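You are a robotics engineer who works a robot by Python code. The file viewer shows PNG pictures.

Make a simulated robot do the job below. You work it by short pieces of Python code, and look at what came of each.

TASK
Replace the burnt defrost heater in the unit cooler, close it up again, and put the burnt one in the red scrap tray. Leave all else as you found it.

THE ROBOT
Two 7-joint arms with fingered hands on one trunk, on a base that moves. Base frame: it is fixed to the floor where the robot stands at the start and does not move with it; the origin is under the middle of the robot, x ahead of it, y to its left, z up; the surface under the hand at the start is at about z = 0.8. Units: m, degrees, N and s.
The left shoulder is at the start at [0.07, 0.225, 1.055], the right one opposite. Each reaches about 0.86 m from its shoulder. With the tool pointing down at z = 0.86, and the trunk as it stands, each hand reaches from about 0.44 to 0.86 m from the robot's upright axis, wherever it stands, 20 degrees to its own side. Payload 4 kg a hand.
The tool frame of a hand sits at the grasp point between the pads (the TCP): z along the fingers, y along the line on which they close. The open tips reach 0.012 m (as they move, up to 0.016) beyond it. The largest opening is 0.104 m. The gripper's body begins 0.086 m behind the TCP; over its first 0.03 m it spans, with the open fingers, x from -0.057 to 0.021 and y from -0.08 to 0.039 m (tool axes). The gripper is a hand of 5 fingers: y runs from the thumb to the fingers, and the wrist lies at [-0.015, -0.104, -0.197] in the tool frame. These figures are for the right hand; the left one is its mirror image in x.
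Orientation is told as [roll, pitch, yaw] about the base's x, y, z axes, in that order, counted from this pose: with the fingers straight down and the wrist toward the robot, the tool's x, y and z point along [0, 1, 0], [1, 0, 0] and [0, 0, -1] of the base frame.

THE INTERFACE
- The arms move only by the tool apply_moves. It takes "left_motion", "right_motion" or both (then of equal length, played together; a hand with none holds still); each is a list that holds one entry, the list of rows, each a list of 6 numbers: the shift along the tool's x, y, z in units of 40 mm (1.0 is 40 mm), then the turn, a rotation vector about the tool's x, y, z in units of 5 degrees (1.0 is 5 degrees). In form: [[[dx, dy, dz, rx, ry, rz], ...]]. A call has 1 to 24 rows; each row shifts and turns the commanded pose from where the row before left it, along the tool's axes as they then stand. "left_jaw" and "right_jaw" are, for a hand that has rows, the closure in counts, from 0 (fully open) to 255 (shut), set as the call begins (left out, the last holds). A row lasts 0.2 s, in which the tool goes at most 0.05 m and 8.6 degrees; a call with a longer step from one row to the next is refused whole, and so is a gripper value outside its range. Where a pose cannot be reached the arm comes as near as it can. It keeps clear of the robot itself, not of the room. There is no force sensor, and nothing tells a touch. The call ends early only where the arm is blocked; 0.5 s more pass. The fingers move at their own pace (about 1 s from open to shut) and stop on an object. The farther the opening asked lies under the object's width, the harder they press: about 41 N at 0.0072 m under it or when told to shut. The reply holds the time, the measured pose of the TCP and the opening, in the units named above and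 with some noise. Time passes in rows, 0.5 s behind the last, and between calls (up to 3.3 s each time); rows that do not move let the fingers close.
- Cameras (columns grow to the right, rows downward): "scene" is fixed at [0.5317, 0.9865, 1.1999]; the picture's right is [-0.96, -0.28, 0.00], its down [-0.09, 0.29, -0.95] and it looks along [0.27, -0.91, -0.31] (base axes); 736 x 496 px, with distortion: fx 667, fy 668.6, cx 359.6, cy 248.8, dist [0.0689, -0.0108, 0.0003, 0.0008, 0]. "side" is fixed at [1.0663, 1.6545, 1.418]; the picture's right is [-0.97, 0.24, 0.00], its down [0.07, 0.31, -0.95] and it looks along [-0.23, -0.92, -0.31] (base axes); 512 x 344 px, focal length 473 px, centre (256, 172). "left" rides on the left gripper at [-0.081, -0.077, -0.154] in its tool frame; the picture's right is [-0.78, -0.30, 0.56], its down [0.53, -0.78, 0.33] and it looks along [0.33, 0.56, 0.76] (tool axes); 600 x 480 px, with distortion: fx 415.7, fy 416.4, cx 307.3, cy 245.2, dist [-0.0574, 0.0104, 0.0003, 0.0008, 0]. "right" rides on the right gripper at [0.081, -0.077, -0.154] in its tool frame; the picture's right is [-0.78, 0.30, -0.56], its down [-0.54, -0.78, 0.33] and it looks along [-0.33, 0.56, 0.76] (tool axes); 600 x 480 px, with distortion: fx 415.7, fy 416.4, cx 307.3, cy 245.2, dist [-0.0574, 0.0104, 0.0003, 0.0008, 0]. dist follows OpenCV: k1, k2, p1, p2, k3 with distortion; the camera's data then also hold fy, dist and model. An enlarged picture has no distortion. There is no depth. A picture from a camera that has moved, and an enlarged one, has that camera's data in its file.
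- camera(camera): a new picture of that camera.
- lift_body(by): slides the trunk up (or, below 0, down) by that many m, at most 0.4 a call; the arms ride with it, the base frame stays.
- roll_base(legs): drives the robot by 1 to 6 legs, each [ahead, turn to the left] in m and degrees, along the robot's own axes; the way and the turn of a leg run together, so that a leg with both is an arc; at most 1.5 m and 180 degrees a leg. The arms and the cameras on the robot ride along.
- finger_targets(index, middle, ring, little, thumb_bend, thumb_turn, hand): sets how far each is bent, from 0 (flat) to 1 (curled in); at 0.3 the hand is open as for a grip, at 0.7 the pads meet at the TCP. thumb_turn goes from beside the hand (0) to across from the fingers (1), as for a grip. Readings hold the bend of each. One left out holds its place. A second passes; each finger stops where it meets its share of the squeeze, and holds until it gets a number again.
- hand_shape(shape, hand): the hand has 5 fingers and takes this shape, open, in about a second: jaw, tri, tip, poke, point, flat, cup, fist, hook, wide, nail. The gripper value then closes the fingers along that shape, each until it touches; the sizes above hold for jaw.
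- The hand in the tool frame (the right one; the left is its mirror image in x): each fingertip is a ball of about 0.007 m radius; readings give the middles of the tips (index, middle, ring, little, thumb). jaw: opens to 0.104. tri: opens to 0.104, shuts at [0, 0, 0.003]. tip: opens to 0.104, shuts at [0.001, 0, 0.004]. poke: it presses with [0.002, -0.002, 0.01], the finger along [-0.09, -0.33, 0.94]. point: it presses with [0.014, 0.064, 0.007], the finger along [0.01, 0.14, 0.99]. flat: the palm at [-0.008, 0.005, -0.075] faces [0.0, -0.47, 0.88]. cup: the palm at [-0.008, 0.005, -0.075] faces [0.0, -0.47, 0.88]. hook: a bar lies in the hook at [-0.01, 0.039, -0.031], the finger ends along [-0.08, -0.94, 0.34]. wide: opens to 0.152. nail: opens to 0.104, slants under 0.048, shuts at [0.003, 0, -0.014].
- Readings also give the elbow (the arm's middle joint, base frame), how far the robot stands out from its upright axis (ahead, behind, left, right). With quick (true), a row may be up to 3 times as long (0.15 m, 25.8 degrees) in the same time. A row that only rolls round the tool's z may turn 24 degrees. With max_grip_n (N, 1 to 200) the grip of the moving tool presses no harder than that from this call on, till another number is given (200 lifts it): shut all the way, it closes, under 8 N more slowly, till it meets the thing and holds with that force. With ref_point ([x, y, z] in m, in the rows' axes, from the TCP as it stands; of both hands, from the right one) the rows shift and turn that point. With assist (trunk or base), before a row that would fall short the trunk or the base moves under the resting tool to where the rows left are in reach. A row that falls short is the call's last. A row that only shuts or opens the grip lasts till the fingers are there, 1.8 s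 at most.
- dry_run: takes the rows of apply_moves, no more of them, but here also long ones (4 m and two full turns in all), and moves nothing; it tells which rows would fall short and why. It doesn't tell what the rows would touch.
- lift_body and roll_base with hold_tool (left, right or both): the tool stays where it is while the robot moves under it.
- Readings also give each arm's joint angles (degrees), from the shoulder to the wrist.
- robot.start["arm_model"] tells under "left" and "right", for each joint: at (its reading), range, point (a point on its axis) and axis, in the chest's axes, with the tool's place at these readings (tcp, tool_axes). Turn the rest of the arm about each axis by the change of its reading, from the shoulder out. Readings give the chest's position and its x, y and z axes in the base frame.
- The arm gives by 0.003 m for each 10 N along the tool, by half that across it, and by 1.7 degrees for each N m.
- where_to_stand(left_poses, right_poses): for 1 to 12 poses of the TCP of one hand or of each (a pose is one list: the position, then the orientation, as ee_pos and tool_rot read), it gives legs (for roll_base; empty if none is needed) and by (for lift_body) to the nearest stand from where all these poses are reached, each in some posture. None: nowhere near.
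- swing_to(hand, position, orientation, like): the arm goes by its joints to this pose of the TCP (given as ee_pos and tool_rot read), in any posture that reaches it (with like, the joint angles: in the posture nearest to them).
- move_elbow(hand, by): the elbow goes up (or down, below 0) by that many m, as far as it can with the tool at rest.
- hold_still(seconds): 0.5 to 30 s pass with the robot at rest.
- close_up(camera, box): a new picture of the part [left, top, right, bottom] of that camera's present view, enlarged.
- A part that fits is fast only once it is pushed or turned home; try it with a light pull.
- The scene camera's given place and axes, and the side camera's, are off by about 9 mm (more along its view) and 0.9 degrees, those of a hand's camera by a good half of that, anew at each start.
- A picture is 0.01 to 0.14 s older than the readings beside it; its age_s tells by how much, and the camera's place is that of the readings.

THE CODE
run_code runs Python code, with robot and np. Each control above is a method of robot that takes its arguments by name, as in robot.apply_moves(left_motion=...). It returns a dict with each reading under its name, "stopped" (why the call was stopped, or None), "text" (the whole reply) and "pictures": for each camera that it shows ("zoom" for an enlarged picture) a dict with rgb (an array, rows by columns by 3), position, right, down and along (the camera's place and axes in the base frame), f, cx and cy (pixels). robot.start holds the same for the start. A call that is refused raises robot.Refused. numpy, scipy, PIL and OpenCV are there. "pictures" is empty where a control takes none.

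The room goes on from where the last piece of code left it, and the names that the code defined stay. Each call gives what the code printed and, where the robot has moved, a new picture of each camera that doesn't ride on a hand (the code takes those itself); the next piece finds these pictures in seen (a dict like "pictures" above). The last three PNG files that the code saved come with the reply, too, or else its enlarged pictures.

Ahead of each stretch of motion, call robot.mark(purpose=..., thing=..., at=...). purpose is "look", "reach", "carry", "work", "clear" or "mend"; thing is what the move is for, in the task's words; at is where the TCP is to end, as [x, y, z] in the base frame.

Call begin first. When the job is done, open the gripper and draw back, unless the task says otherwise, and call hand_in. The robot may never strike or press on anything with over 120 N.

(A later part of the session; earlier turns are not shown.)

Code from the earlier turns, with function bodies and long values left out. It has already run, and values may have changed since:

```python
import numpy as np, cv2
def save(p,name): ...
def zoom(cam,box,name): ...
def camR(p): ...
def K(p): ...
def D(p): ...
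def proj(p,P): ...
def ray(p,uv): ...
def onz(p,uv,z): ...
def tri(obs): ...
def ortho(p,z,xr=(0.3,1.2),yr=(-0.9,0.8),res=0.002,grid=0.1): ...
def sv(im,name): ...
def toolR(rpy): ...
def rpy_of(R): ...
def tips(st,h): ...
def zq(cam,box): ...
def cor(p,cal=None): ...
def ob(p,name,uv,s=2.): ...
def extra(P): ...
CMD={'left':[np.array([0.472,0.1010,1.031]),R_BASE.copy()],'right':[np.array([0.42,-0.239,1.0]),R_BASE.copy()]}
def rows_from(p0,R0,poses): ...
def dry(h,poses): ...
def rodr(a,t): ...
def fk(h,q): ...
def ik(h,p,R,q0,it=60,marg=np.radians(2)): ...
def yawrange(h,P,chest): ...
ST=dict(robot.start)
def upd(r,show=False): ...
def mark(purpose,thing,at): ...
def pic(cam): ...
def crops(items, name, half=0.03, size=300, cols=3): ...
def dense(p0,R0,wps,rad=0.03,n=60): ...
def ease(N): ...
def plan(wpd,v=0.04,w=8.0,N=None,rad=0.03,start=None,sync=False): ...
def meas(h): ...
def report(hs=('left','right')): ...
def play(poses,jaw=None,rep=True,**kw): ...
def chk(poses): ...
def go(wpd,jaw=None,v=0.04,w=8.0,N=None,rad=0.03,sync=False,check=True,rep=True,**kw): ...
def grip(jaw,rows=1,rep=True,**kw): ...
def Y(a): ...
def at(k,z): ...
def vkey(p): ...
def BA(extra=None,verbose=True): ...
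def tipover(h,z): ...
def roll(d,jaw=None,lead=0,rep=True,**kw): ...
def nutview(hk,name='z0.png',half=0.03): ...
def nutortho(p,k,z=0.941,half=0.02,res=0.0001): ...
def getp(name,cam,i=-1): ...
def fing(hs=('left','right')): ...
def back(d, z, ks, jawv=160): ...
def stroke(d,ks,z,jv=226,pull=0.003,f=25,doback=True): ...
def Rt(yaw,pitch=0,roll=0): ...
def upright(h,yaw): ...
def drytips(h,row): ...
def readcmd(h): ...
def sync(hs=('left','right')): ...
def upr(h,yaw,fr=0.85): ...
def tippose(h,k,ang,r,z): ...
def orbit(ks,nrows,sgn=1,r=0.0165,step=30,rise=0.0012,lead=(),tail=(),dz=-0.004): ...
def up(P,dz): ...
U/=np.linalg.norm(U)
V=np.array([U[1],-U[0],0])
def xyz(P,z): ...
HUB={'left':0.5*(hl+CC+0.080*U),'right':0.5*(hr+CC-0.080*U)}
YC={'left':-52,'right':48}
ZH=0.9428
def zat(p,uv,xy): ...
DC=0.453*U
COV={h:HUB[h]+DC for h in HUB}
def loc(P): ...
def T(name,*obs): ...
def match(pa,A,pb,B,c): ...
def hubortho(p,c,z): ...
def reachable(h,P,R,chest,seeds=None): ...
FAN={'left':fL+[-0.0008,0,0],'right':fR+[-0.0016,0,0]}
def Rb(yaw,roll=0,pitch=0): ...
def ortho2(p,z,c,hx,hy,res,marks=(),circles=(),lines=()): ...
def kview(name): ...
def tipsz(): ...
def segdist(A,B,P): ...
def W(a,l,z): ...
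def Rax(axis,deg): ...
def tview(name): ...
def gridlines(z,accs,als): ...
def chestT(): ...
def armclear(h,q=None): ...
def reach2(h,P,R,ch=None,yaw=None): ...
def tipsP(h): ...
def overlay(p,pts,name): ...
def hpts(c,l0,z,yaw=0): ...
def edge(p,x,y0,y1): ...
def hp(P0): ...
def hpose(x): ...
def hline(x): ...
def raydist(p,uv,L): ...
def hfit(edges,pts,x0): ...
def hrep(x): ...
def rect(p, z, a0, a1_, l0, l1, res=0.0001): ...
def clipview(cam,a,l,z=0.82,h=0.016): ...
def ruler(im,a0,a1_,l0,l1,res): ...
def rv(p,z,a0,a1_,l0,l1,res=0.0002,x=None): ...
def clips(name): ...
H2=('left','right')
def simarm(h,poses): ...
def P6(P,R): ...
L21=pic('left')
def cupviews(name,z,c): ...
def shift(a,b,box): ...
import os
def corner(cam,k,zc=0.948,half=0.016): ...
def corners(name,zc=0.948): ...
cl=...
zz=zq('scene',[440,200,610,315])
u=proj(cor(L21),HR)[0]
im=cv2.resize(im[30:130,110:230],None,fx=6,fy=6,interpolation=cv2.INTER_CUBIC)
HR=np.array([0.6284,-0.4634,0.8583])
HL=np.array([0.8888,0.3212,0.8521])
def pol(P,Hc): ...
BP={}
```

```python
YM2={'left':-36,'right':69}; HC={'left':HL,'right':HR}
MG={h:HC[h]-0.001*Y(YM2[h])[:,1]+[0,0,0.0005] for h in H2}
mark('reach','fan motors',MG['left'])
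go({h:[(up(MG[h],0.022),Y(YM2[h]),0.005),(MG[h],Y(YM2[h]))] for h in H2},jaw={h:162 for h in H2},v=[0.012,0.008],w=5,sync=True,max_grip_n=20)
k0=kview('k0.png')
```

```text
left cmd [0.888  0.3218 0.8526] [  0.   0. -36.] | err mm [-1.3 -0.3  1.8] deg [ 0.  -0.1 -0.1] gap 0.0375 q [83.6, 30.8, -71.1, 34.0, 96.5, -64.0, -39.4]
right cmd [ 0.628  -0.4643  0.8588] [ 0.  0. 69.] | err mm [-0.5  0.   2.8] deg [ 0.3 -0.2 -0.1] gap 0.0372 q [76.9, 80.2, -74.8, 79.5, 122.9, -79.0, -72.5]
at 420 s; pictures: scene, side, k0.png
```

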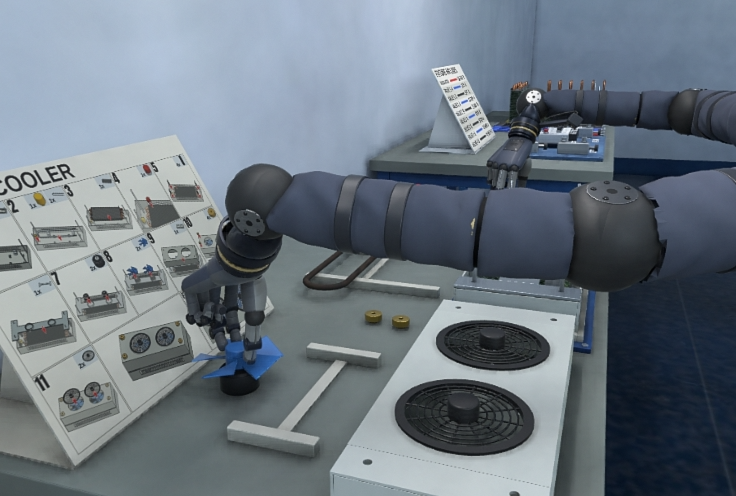

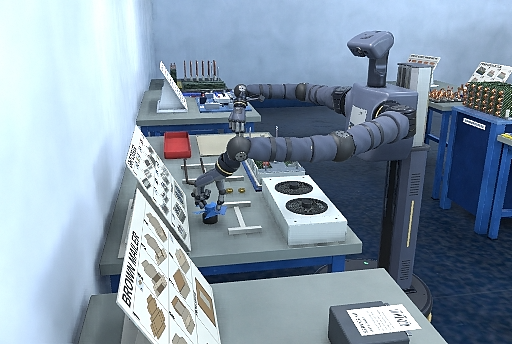

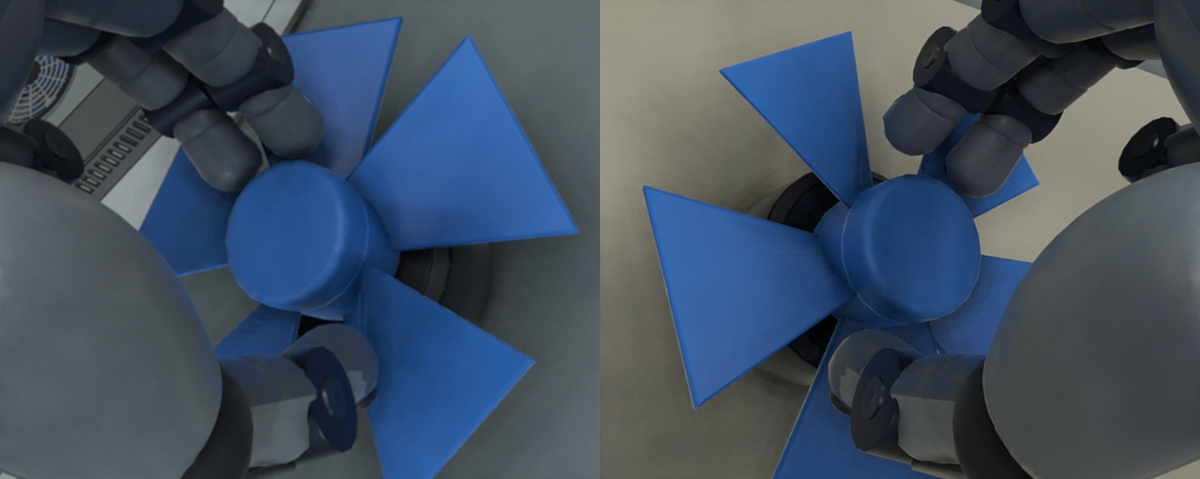

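```python
grip({h:208 for h in H2},rows=2,max_grip_n=20); tipsz(); k1=kview('k1.png')
mark('carry','fan motors',xyz(FAN['left'],0.919))
go({h:[(up(MG[h],0.02),Y(YM2[h]))] for h in H2},v=0.008,w=5,sync=True); k2=kview('k2.png')
BX={'left':(220,150,480,330),'right':(120,150,380,330)}
for h in H2: print(h,shift(k0[h],k1[h],BX[h]),shift(k1[h],k2[h],BX[h]))
sc=zq('scene',[180,300,300,400]); save(sc,'sc.png')
```

```text
left cmd [0.888  0.3218 0.8526] [  0.   0. -36.] | err mm [-0.8 -0.8  1.7] deg [ 0.  -0.1 -0.1] gap 0.022 q [83.6, 30.7, -71.2, 34.0, 96.5, -64.0, -39.3]
right cmd [ 0.628  -0.4643  0.8588] [ 0.  0. 69.] | err mm [-0.8  0.   2.3] deg [ 0.3 -0.1 -0.1] gap 0.0204 q [76.9, 80.2, -74.8, 79.5, 122.8, -79.1, -72.3]
left [[0.2968, 0.4367, 0.8507], [0.2715, 0.4627, 0.8523]] [[-9.0, 17.9, 3.6], [9.1, 17.4, 2.5], [-0.6, -17.4, 2.0]]
right [[0.0735, -0.3272, 0.8571], [0.0716, -0.3632, 0.858]] [[8.5, 17.2, 4.1], [-9.1, 18.3, 3.3], [-0.5, -17.7, 3.0]]
left cmd [0.888  0.3218 0.8726] [  0.   0. -36.] | err mm [ 0.4 -0.4 -0.5] deg [ 0.1  0.  -0. ] gap 0.022 q [85.4, 30.4, -70.8, 33.4, 95.9, -65.9, -38.8]
right cmd [ 0.628  -0.4643  0.8788] [ 0.  0. 69.] | err mm [-0.  -0.2 -0.6] deg [0.1 0.1 0.1] gap 0.0218 q [78.5, 80.2, -73.4, 79.6, 122.0, -81.6, -70.5]
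left [1.64 6.49] [1.8 3.1]
right [2.67 0.15] [-3.58  4.52]
at 423 s; pictures: scene, side, k1.png, k2.png, sc.png
```

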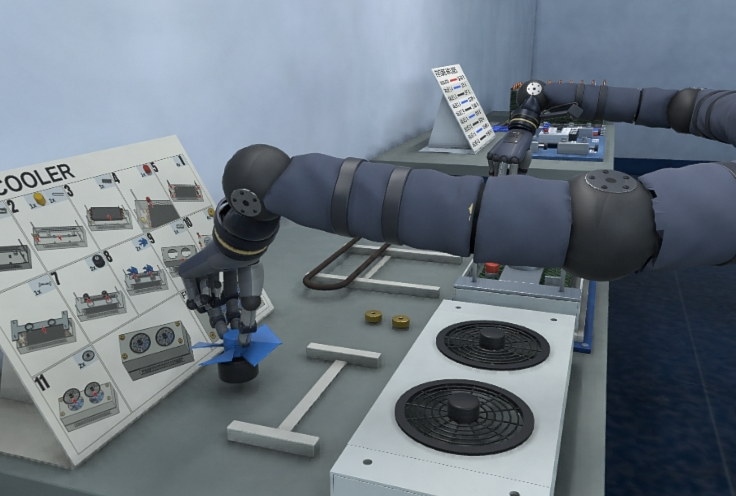

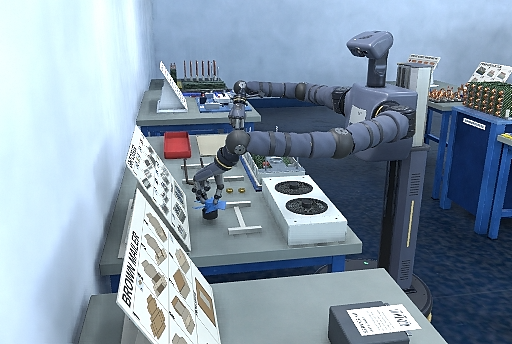

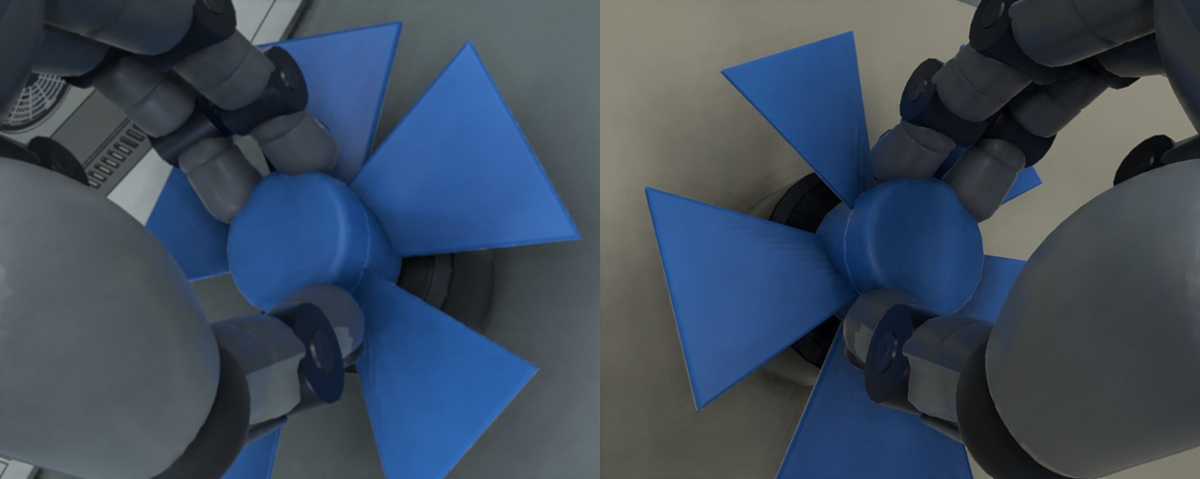

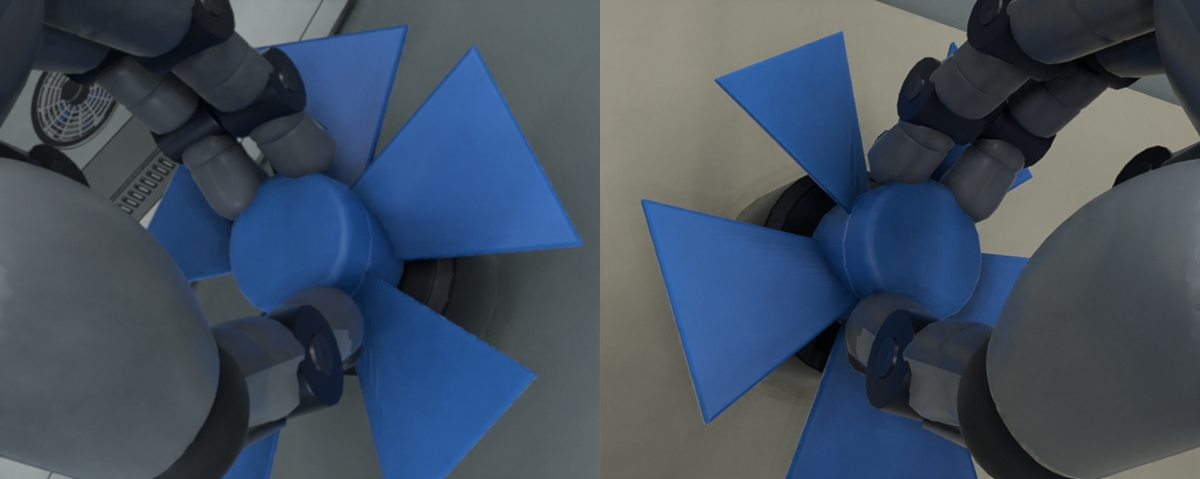

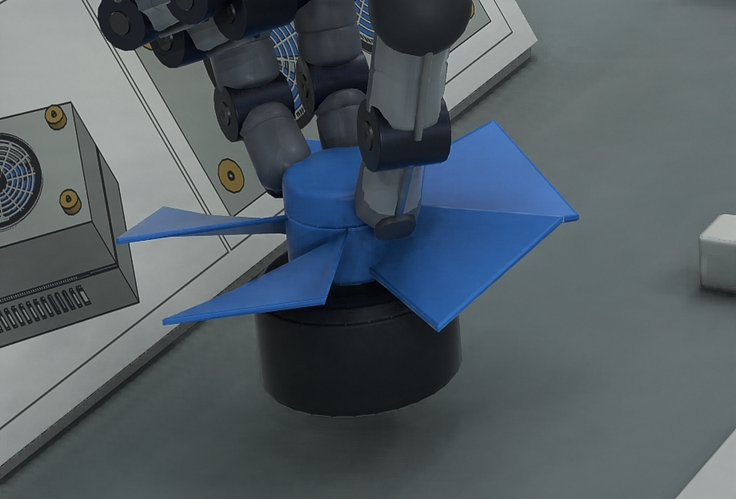

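```python
CUP={'left':W(0,0.080,0.866),'right':W(0,-0.080,0.866)}; YS={'left':-72,'right':69}
MS={h:xyz(CUP[h],0.937) for h in H2}
go({h:[(xyz(MG[h],1.015),Y(YM2[h]),0.05),(xyz(MS[h],1.015),Y(YS[h]),0.03),(MS[h],Y(YS[h]))] for h in H2},v=[0.025,0.03,0.018],w=5,sync=True); k3=kview('k3.png')
for h in H2: print(h,shift(k2[h],k3[h],BX[h]))
s1=zq('scene',[470,190,590,290]); s2=zq('side',[235,125,320,182]); save(s1,'s1.png'); save(s2,'s2.png')
```

```text
left cmd [ 0.5777 -0.0341  0.937 ] [  0.   0. -72.] | err mm [-0.2  0.1 -1.7] deg [0.  0.2 0.1] gap 0.0207 q [92.6, 28.7, -78.3, 112.3, 89.5, -65.0, 12.9]
right cmd [ 0.5677 -0.1938  0.937 ] [ 0.  0. 69.] | err mm [-1.1  2.2  0.8] deg [ 0.1 -0.   0.1] gap 0.0218 q [84.7, 69.5, -68.0, 122.1, 107.3, -69.4, -15.5]
left [1.83 2.43]
right [-0.35  0.92]
at 430 s; pictures: scene, side, k3.png, s1.png, s2.png
```

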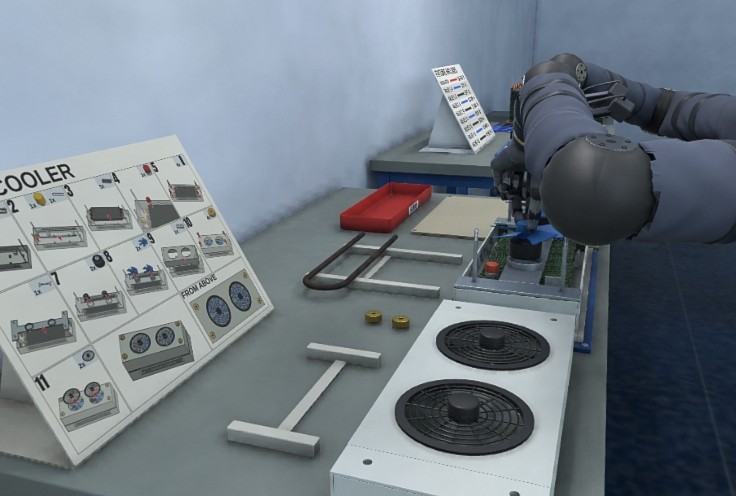

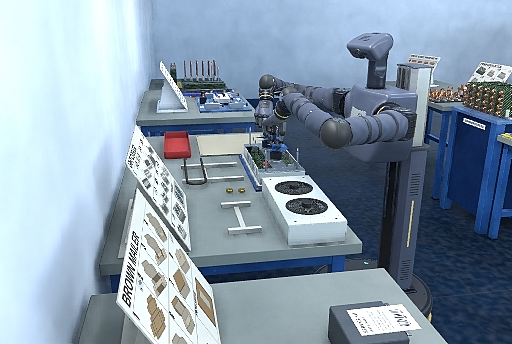

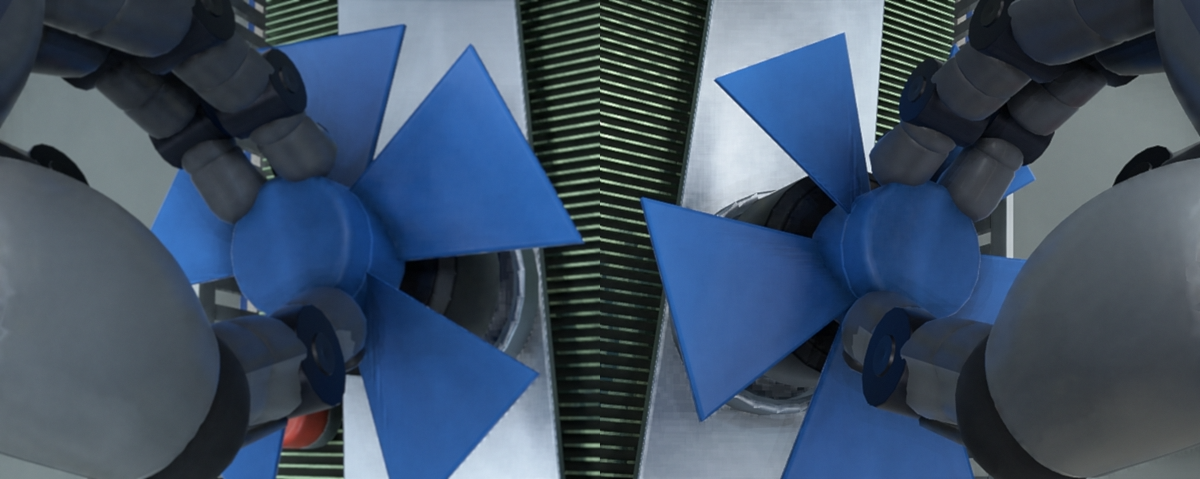

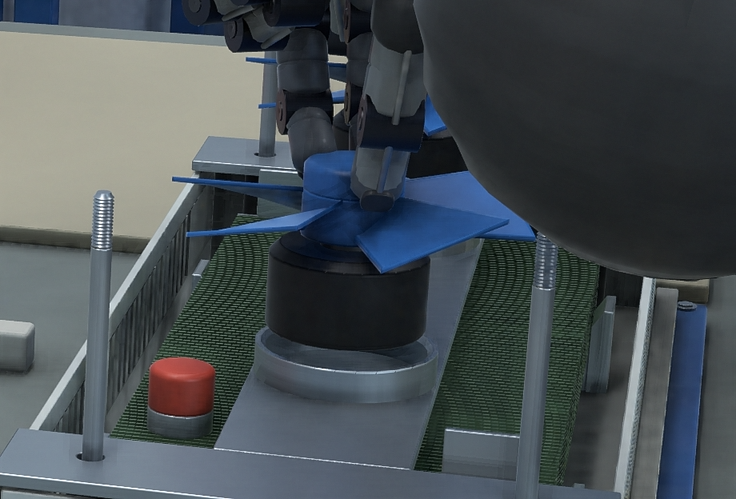

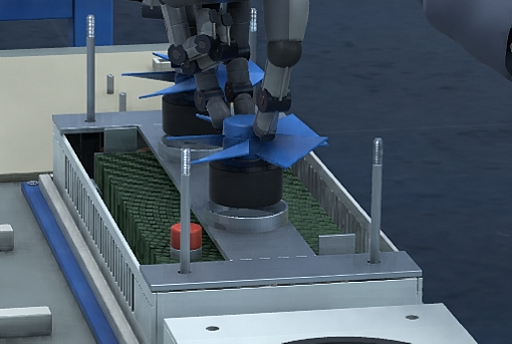

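```python
def facing(cam,P,hw=0.036,up_=0.02,dn=0.02,res=1e-4,gam=0.6,label=''):
    p=cor(pic(cam)); uv=proj(p,P)[0]; Hh,Ww=p['rgb'].shape[:2]; d=np.linalg.norm(P-p['position']); w=max(Ww/12.,p['f']*hw*1.5/d); h_=w*Hh/Ww
    if cam in('left','right'): h_=w
    q=zq(cam,[int(max(0,uv[0]-w)),int(max(0,uv[1]-h_)),int(min(Ww,uv[0]+w)),int(min(Hh,uv[1]+h_))]); c=cor(q)
    n=(P-c['position']); n/=np.linalg.norm(n); r=np.cross(n,[0,0,1.]); r/=np.linalg.norm(r); upv=np.cross(r,n)
    N=int(round(hw/res)); a,b=np.meshgrid(np.arange(-N,N)*res,np.arange(int(round(up_/res)),-int(round(dn/res)),-1)*res)
    X=P+a[...,None]*r+b[...,None]*upv; m=proj(c,X.reshape(-1,3)).reshape(a.shape+(2,)).astype(np.float32)
    im=cv2.remap(np.asarray(q['rgb']).astype(np.uint8),m[...,0],m[...,1],cv2.INTER_CUBIC); im=np.clip((im/255.)**gam*255,0,255).astype(np.uint8)
    st=int(round(0.001/res))
    for t in range(N%st,2*N,st):
        L_=12 if (t-N)%(5*st)==0 else 4; cv2.line(im,(t,0),(t,L_),(255,0,0),1); cv2.line(im,(t,im.shape[0]-1),(t,im.shape[0]-1-L_),(255,0,0),1)
    cv2.putText(im,cam+' '+label,(5,28),0,0.5,(255,255,0),1)
    print(cam,label,'r.V,r.U',np.round([r@V,r@U],3),'elev',round(np.degrees(np.arcsin(-n[2])),1),'dist',round(d,3))
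    return im
def cupcheck(z=0.878):
    PL,PR=xyz(CUP['left'],z),xyz(CUP['right'],z)
    sv(np.vstack([np.hstack([facing('scene',PL,label='L'),facing('side',PL,label='L')]),np.hstack([facing('scene',PR,label='R'),facing('side',PR,label='R')])]),'c1.png')
    sv(np.hstack([facing('left',PL,up_=0.036,dn=0.036,label='L'),facing('right',PR,up_=0.036,dn=0.036,label='R')]),'c2.png')
    sv(np.hstack([facing('right',PL,up_=0.036,dn=0.036,label='L'),facing('left',PR,up_=0.036,dn=0.036,label='R')]),'c3.png')
cupcheck()
```

```text
scene L r.V,r.U [-0.995 -0.097] elev 17.5 dist 1.058
side L r.V,r.U [-0.976  0.216] elev 17.0 dist 1.844
scene R r.V,r.U [-0.996 -0.084] elev 15.3 dist 1.211
side R r.V,r.U [-0.98   0.199] elev 15.6 dist 1.995
left L r.V,r.U [-0.372 -0.928] elev 63.1 dist 0.239
right R r.V,r.U [ 0.419 -0.908] elev 62.7 dist 0.244
right L r.V,r.U [ 0.897 -0.441] elev 43.3 dist 0.317
left R r.V,r.U [-0.894 -0.449] elev 43.6 dist 0.309
at 430 s; pictures: c1.png, c2.png, c3.png
```

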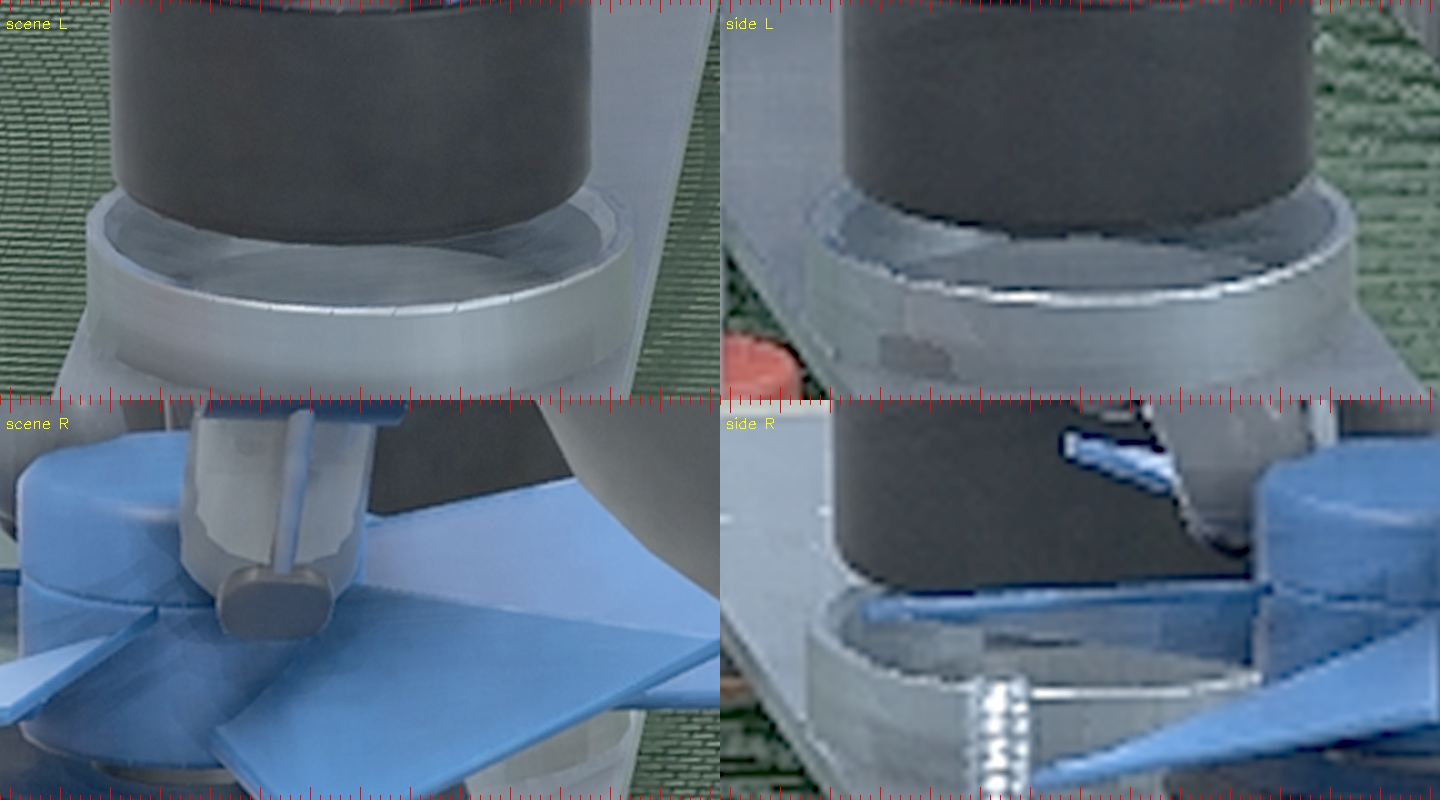

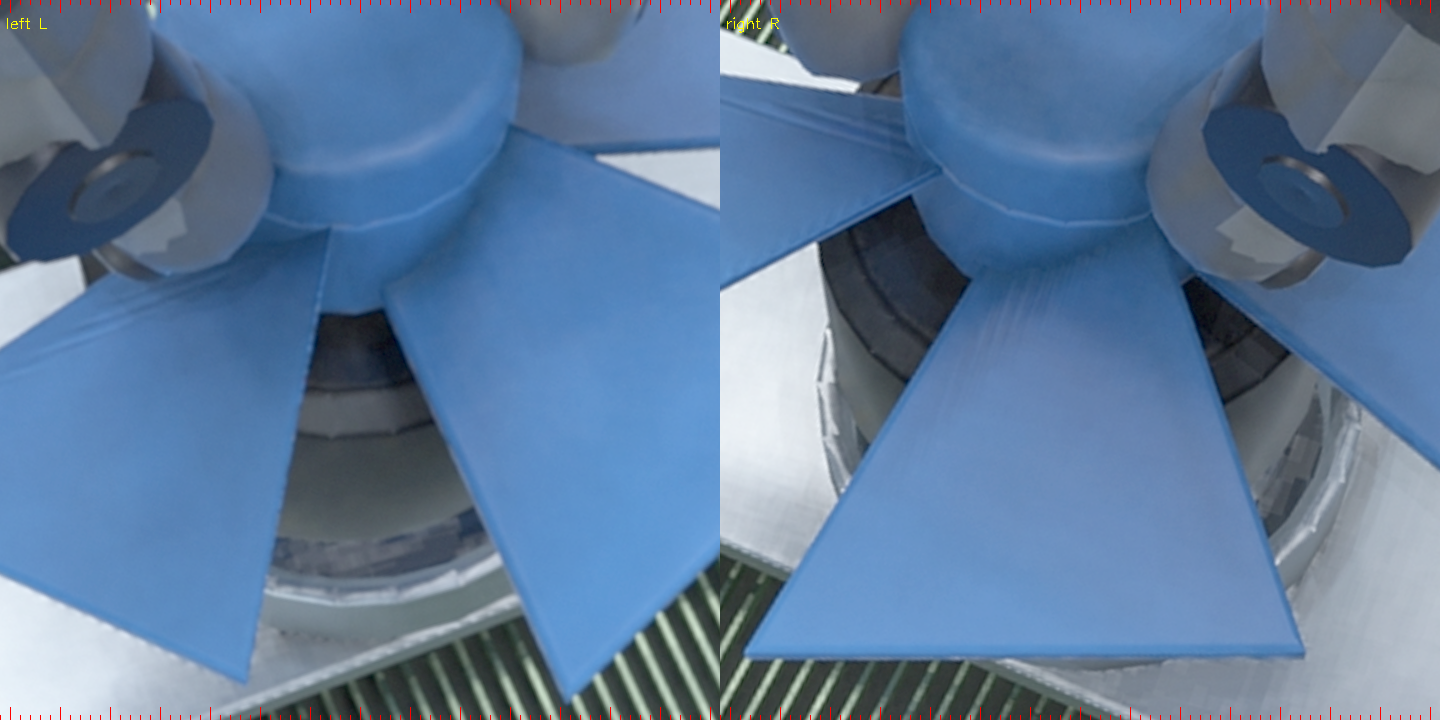

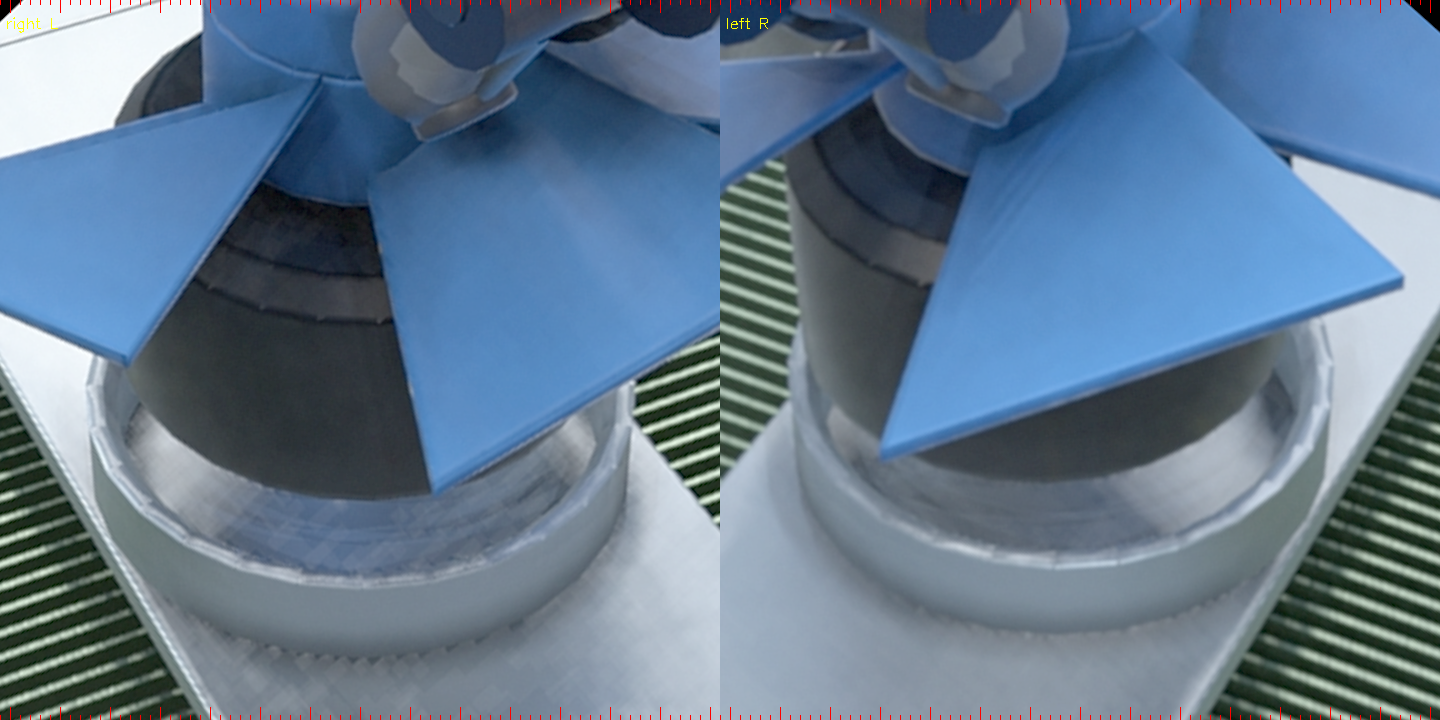

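```python
d=-0.83*V+0.55*U; dRr=Rax(np.cross([0,0,1.],d),2.5)
bot=MS['right']-[0,0,0.053]
M1={'left':MS['left']-0.00085*V-0.0007*U,'right':bot+dRr@np.array([0,0,0.053])-0.001*V-0.0021*U}
RM={'left':Y(YS['left']),'right':dRr@Y(YS['right'])}
DZ={'left':[0.002,0.004,0.006,0.008,0.0105],'right':[0.003,0.006,0.008,0.010,0.0125]}
mark('carry','fan motors',up(M1['left'],-0.016))
play({h:[(up(M1[h],-z),RM[h]) for z in DZ[h]] for h in H2}); k4=kview('k3.png')
for h in H2: print(h,shift(k3[h],k4[h],BX[h]))
cupcheck(); os.remove('c2.png'); os.remove('k3.png')
```

```text
left cmd [ 0.5768 -0.0348  0.9265] [  0.   0. -72.] | err mm [-0.  -0.7 -1.4] deg [0.  0.2 0. ] gap 0.02 q [91.5, 28.6, -79.1, 112.7, 87.9, -64.1, 13.2]
right cmd [ 0.5647 -0.1944  0.9244] [-2.4  0.7 69. ] | err mm [ 0.6  1.1 -0.1] deg [ 0.1 -0.  -0.1] gap 0.0209 q [83.7, 70.5, -68.6, 125.0, 103.7, -67.9, -14.6]
left [1.64 4.04]
right [-1.65 -4.29]
scene L r.V,r.U [-0.995 -0.097] elev 17.5 dist 1.058
side L r.V,r.U [-0.976  0.216] elev 17.0 dist 1.844
scene R r.V,r.U [-0.996 -0.084] elev 15.3 dist 1.211
side R r.V,r.U [-0.98   0.199] elev 15.6 dist 1.995
left L r.V,r.U [-0.355 -0.935] elev 61.6 dist 0.228
right R r.V,r.U [ 0.363 -0.932] elev 59.4 dist 0.235
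right L r.V,r.U [ 0.877 -0.48 ] elev 41.0 dist 0.307
left R r.V,r.U [-0.891 -0.455] elev 42.0 dist 0.3
at 431 s; pictures: scene, side, c1.png, c3.png
```

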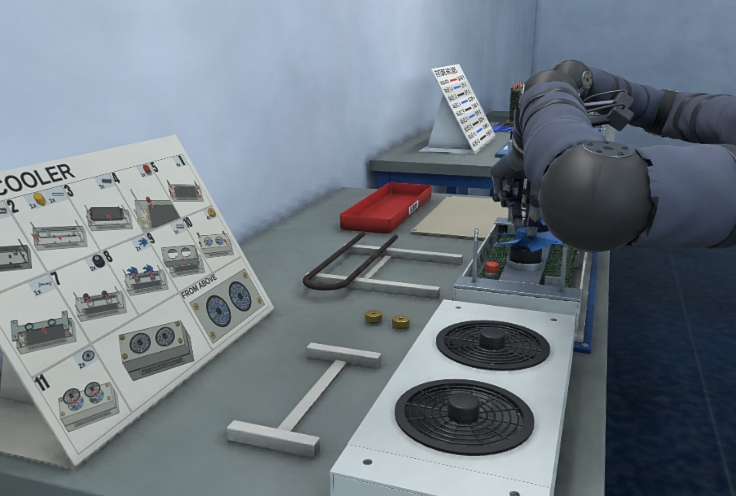

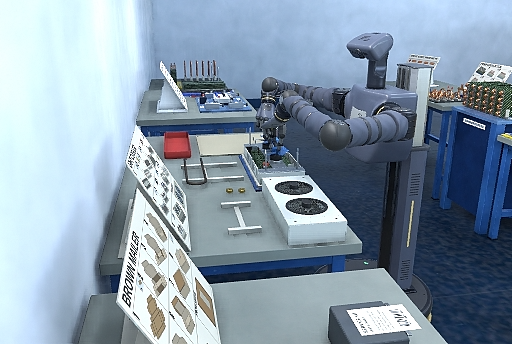

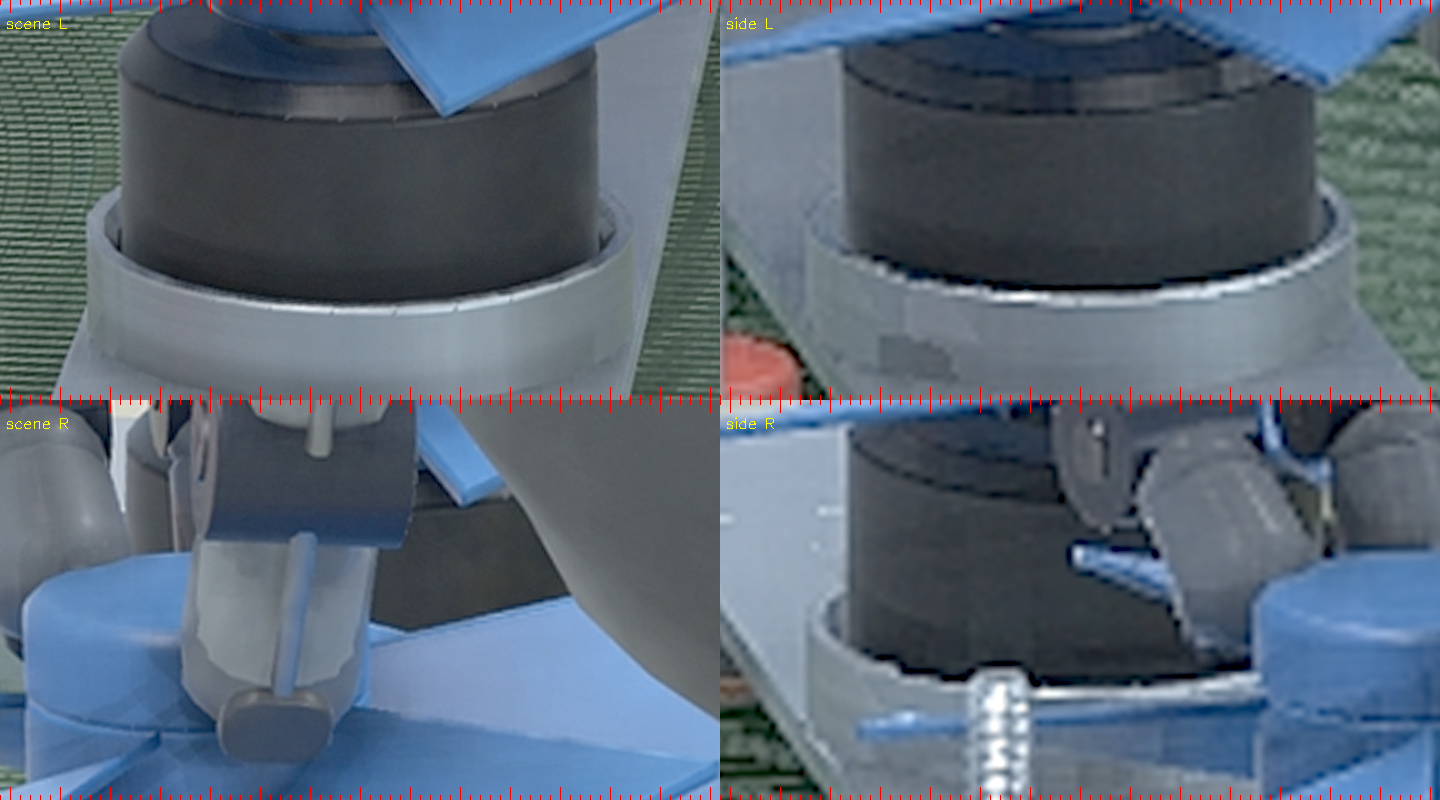

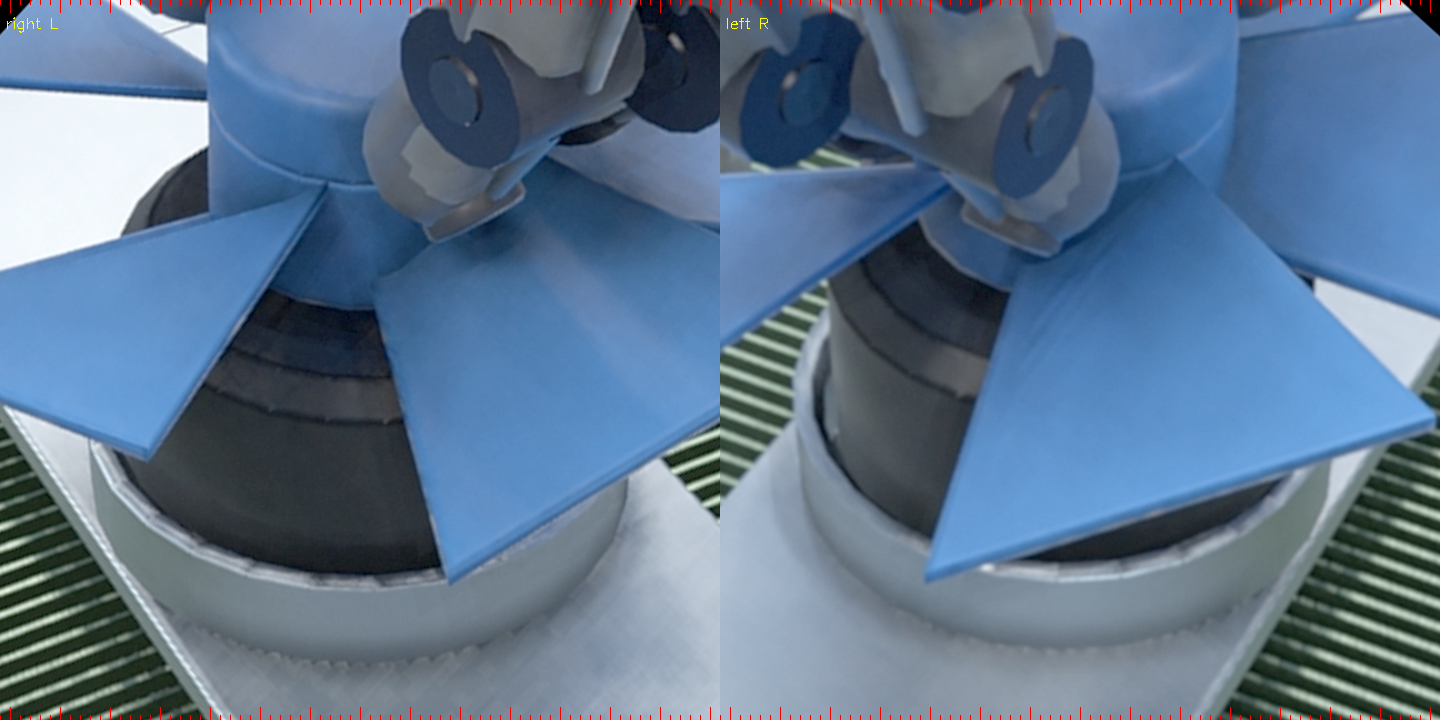

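```python
E={'left':0.0056,'right':0.0066}; P0={h:CMD[h][0].copy() for h in H2}
play({h:[(up(P0[h],-E[h]*f),RM[h]) for f in (0.35,0.7,0.9,1.0)] for h in H2})
mark('clear','fan motors',xyz(P0['left'],0.975))
grip({h:165 for h in H2},rows=2,rep=False)
go({h:[(xyz(P0[h],0.975),RM[h])] for h in H2},v=0.02,w=5,sync=True)
cupcheck(); os.remove('c2.png')
cl=crops([('left',xyz(CUP['left'],0.918)),('right',xyz(CUP['right'],0.918)),('scene',xyz(CUP['left'],0.918)),('side',xyz(CUP['right'],0.918))],'m',half=0.06); os.remove('c3.png')
```

```text
left cmd [ 0.5768 -0.0348  0.9209] [  0.   0. -72.] | err mm [-0.3 -0.5  0. ] deg [-0.   0.1  0. ] gap 0.0205 q [91.0, 28.6, -79.4, 112.8, 87.2, -63.7, 13.3]
right cmd [ 0.5647 -0.1944  0.9178] [-2.4  0.7 69. ] | err mm [-1.4  1.1  1.9] deg [-0.  -0.1 -0.1] gap 0.0211 q [83.0, 70.7, -68.9, 125.2, 103.0, -67.3, -14.9]
left cmd [ 0.5768 -0.0348  0.975 ] [  0.   0. -72.] | err mm [ 1.7 -0.  -0.5] deg [0.  0.2 0. ] gap 0.0373 q [95.0, 27.6, -75.4, 110.4, 92.8, -68.1, 12.6]
right cmd [ 0.5647 -0.1944  0.975 ] [-2.4  0.7 69. ] | err mm [-2.7  1.   1.5] deg [-0.  -0.1 -0.1] gap 0.0365 q [87.4, 68.4, -64.0, 122.6, 107.8, -74.3, -12.7]
scene L r.V,r.U [-0.995 -0.097] elev 17.5 dist 1.058
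side L r.V,r.U [-0.976  0.216] elev 17.0 dist 1.844
scene R r.V,r.U [-0.996 -0.084] elev 15.3 dist 1.211
side R r.V,r.U [-0.98   0.199] elev 15.6 dist 1.995
left L r.V,r.U [-0.349 -0.937] elev 66.5 dist 0.274
right R r.V,r.U [ 0.365 -0.931] elev 64.7 dist 0.281
right L r.V,r.U [ 0.876 -0.481] elev 47.5 dist 0.344
left R r.V,r.U [-0.889 -0.459] elev 48.4 dist 0.336
left pred [298.8 237.1] mm/px 0.256
right pred [304.3 236.1] mm/px 0.255
scene pred [372.7 252.9] mm/px 0.259
side pred [257.8 174.7] mm/px 0.708
at 436 s; pictures: scene, side, c1.png, m0.png, m1.png
```

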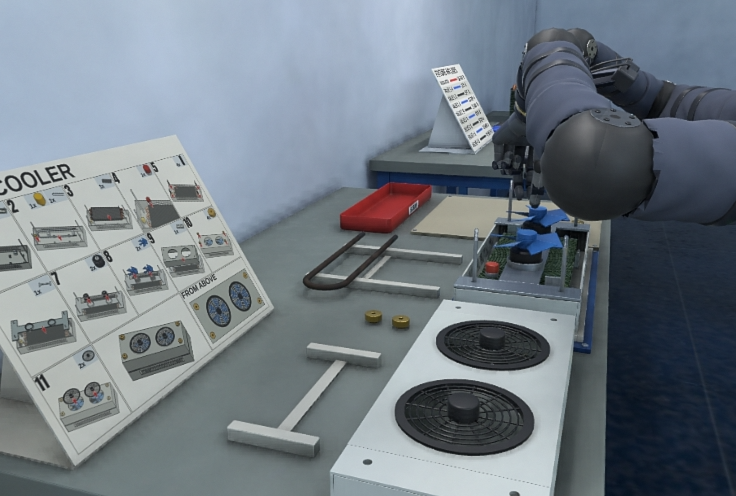

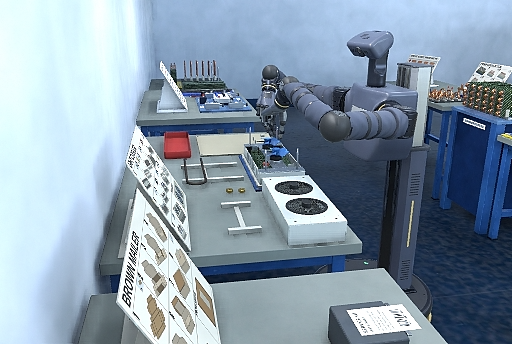

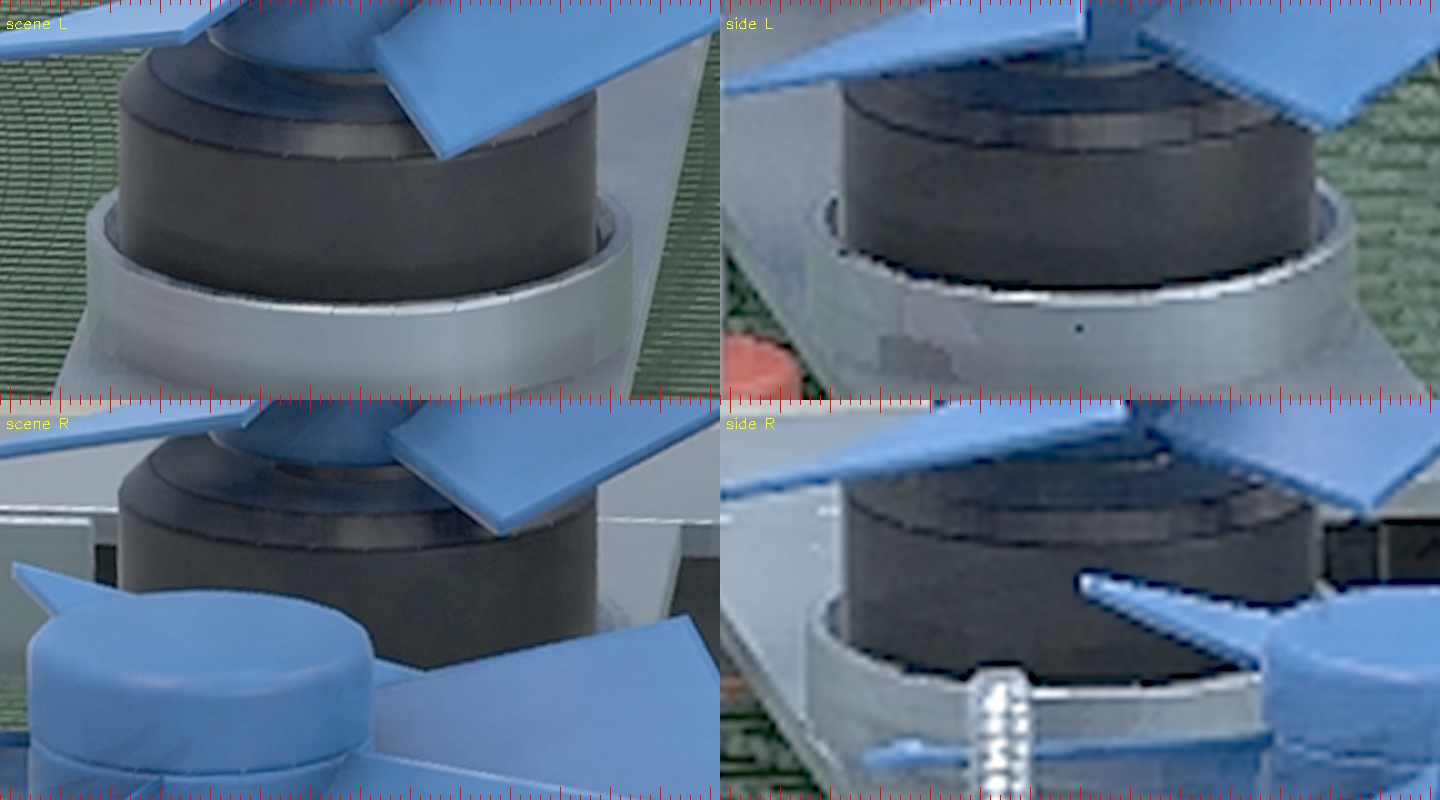

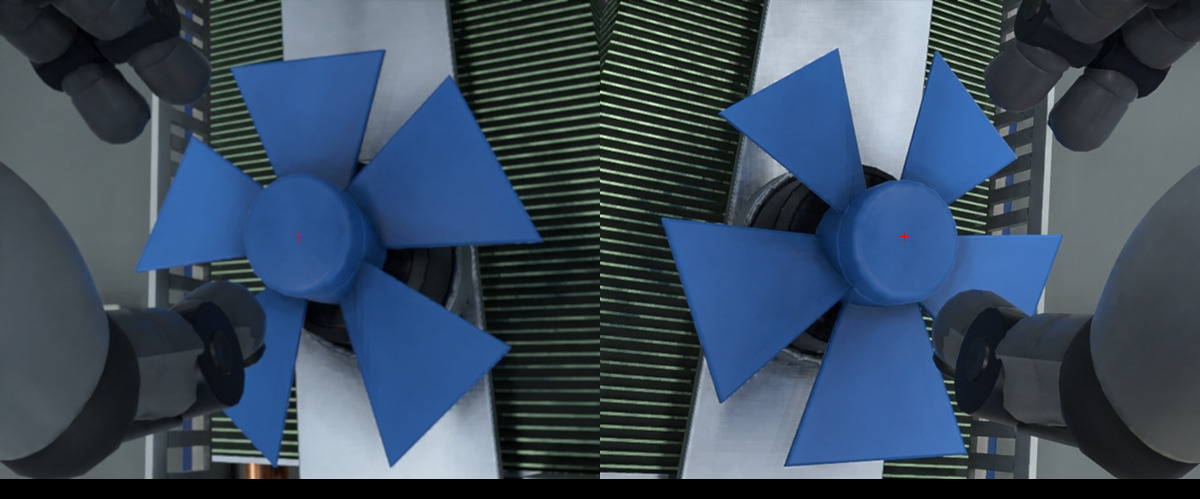

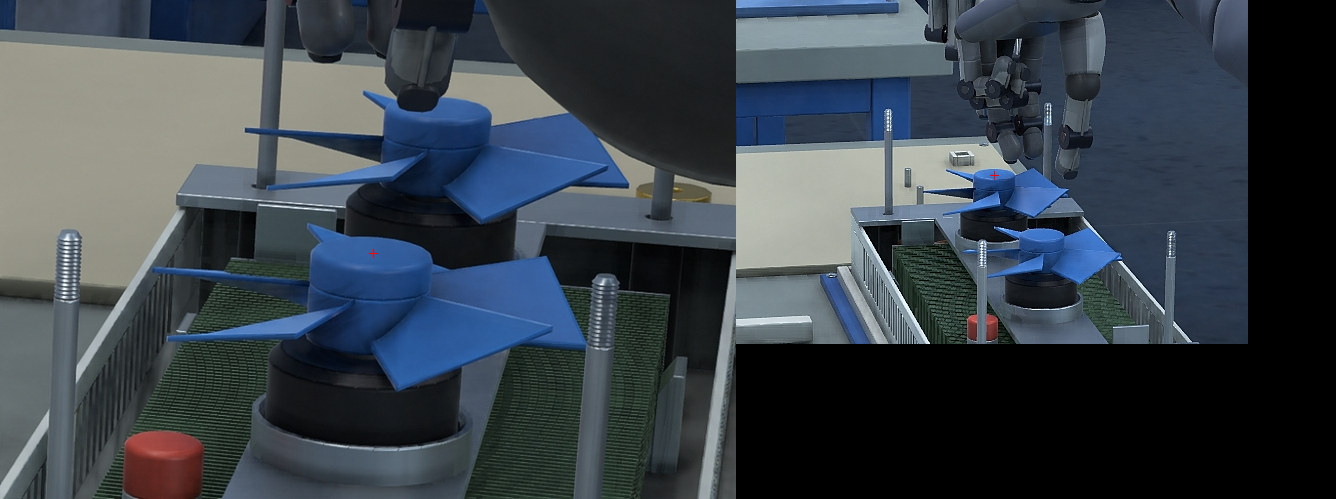

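```python
print(COV,HUB,YC,ZH,DC)
CH={h:xyz(COV[h],0.8768+0.05) for h in H2}
mark('reach','cover',CH['right'])
r=upd(robot.roll_base(legs=[[-0.054,-0.6]])); sync(); print({k:v for k,v in ST.items() if 'chest' in k})
wp={h:[(xyz(CH[h],0.98),Y(YC[h]),0.05),(CH[h],Y(YC[h]))] for h in H2}
ps=plan({h:wp[h]+[(xyz(COV[h],0.8768),Y(YC[h]))] for h in H2},v=0.04,w=8,sync=True); print(chk(ps))
for h in H2:
    o,a=simarm(h,ps[h]); print(h,[(float(e),float(c)) for e,c in o[::2]],a)
go(wp,jaw={h:142 for h in H2},v=0.04,w=8,sync=True); print(armclear('right'))
cl=crops([('left',xyz(COV['left'],0.878)),('right',xyz(COV['right'],0.878)),('scene',xyz(COV['left'],0.878)),('scene',xyz(COV['right'],0.878))],'m',half=0.04)
```

```text
{'left': array([0.6063, 0.417 , 0.9437]), 'right': array([0.5957, 0.2578, 0.9437])} {'left': array([ 0.5778, -0.0351,  0.9437]), 'right': array([ 0.5672, -0.1943,  0.9437])} {'left': -52, 'right': 48} 0.9428 [0.0285 0.4521 0.    ]
{'chest position': [0.0904, -0.0008, 1.0613], 'chest axes': [[1.0, -0.0005, -0.001], [0.0005, 1.0, 0.0], [0.001, 0.0, 1.0]]}
True
left [(0.0, 0.223), (0.0, 0.241), (0.0, 0.275), (0.0, 0.323), (0.0, 0.379), (0.0, 0.413), (0.0, 0.413), (0.0, 0.413)] ('elbow', array([0.2464, 0.5432, 1.0476]), 'wrist', array([0.5539, 0.5085, 1.0741]), {'FL': np.float64(0.476), 'NL': np.float64(0.413), 'FR': np.float64(0.705), 'NR': np.float64(0.627)})
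right [(0.0, 0.22), (0.0, 0.201), (0.0, 0.181), (0.0, 0.166), (0.0, 0.162), (0.0, 0.19), (0.0, 0.194), (0.0, 0.137)] ('elbow', array([ 0.4779, -0.1347,  1.0641]), 'wrist', array([0.5369, 0.1701, 1.0741]), {'FL': np.float64(0.179), 'NL': np.float64(0.127), 'FR': np.float64(0.247), 'NR': np.float64(0.196)})
left cmd [0.6063 0.417  0.9268] [  0.   0. -52.] | err mm [-1.5  1.1 -0.5] deg [0.  0.  0.1] gap 0.0447 q [83.3, 76.9, -69.6, 87.4, 112.3, -75.8, -42.0]
right cmd [0.5957 0.2578 0.9268] [ 0.  0. 48.] | err mm [ 0.7  0.3 -0. ] deg [ 0.1 -0.1 -0. ] gap 0.0446 q [99.6, -12.7, -89.0, 68.5, 77.0, -61.9, 38.6]
('elbow', array([ 0.4715, -0.1321,  1.1092]), 'wrist', array([0.5371, 0.1711, 1.1251]), {'FL': np.float64(0.218), 'NL': np.float64(0.176), 'FR': np.float64(0.277), 'NR': np.float64(0.226)})
left pred [298.9 238.7] mm/px 0.17
right pred [304.2 238.8] mm/px 0.169
scene pred [369.8 254.1] mm/px 0.159
scene pred [371.3 251.8] mm/px 0.192
at 441 s; pictures: scene, side, m0.png, m1.png
```

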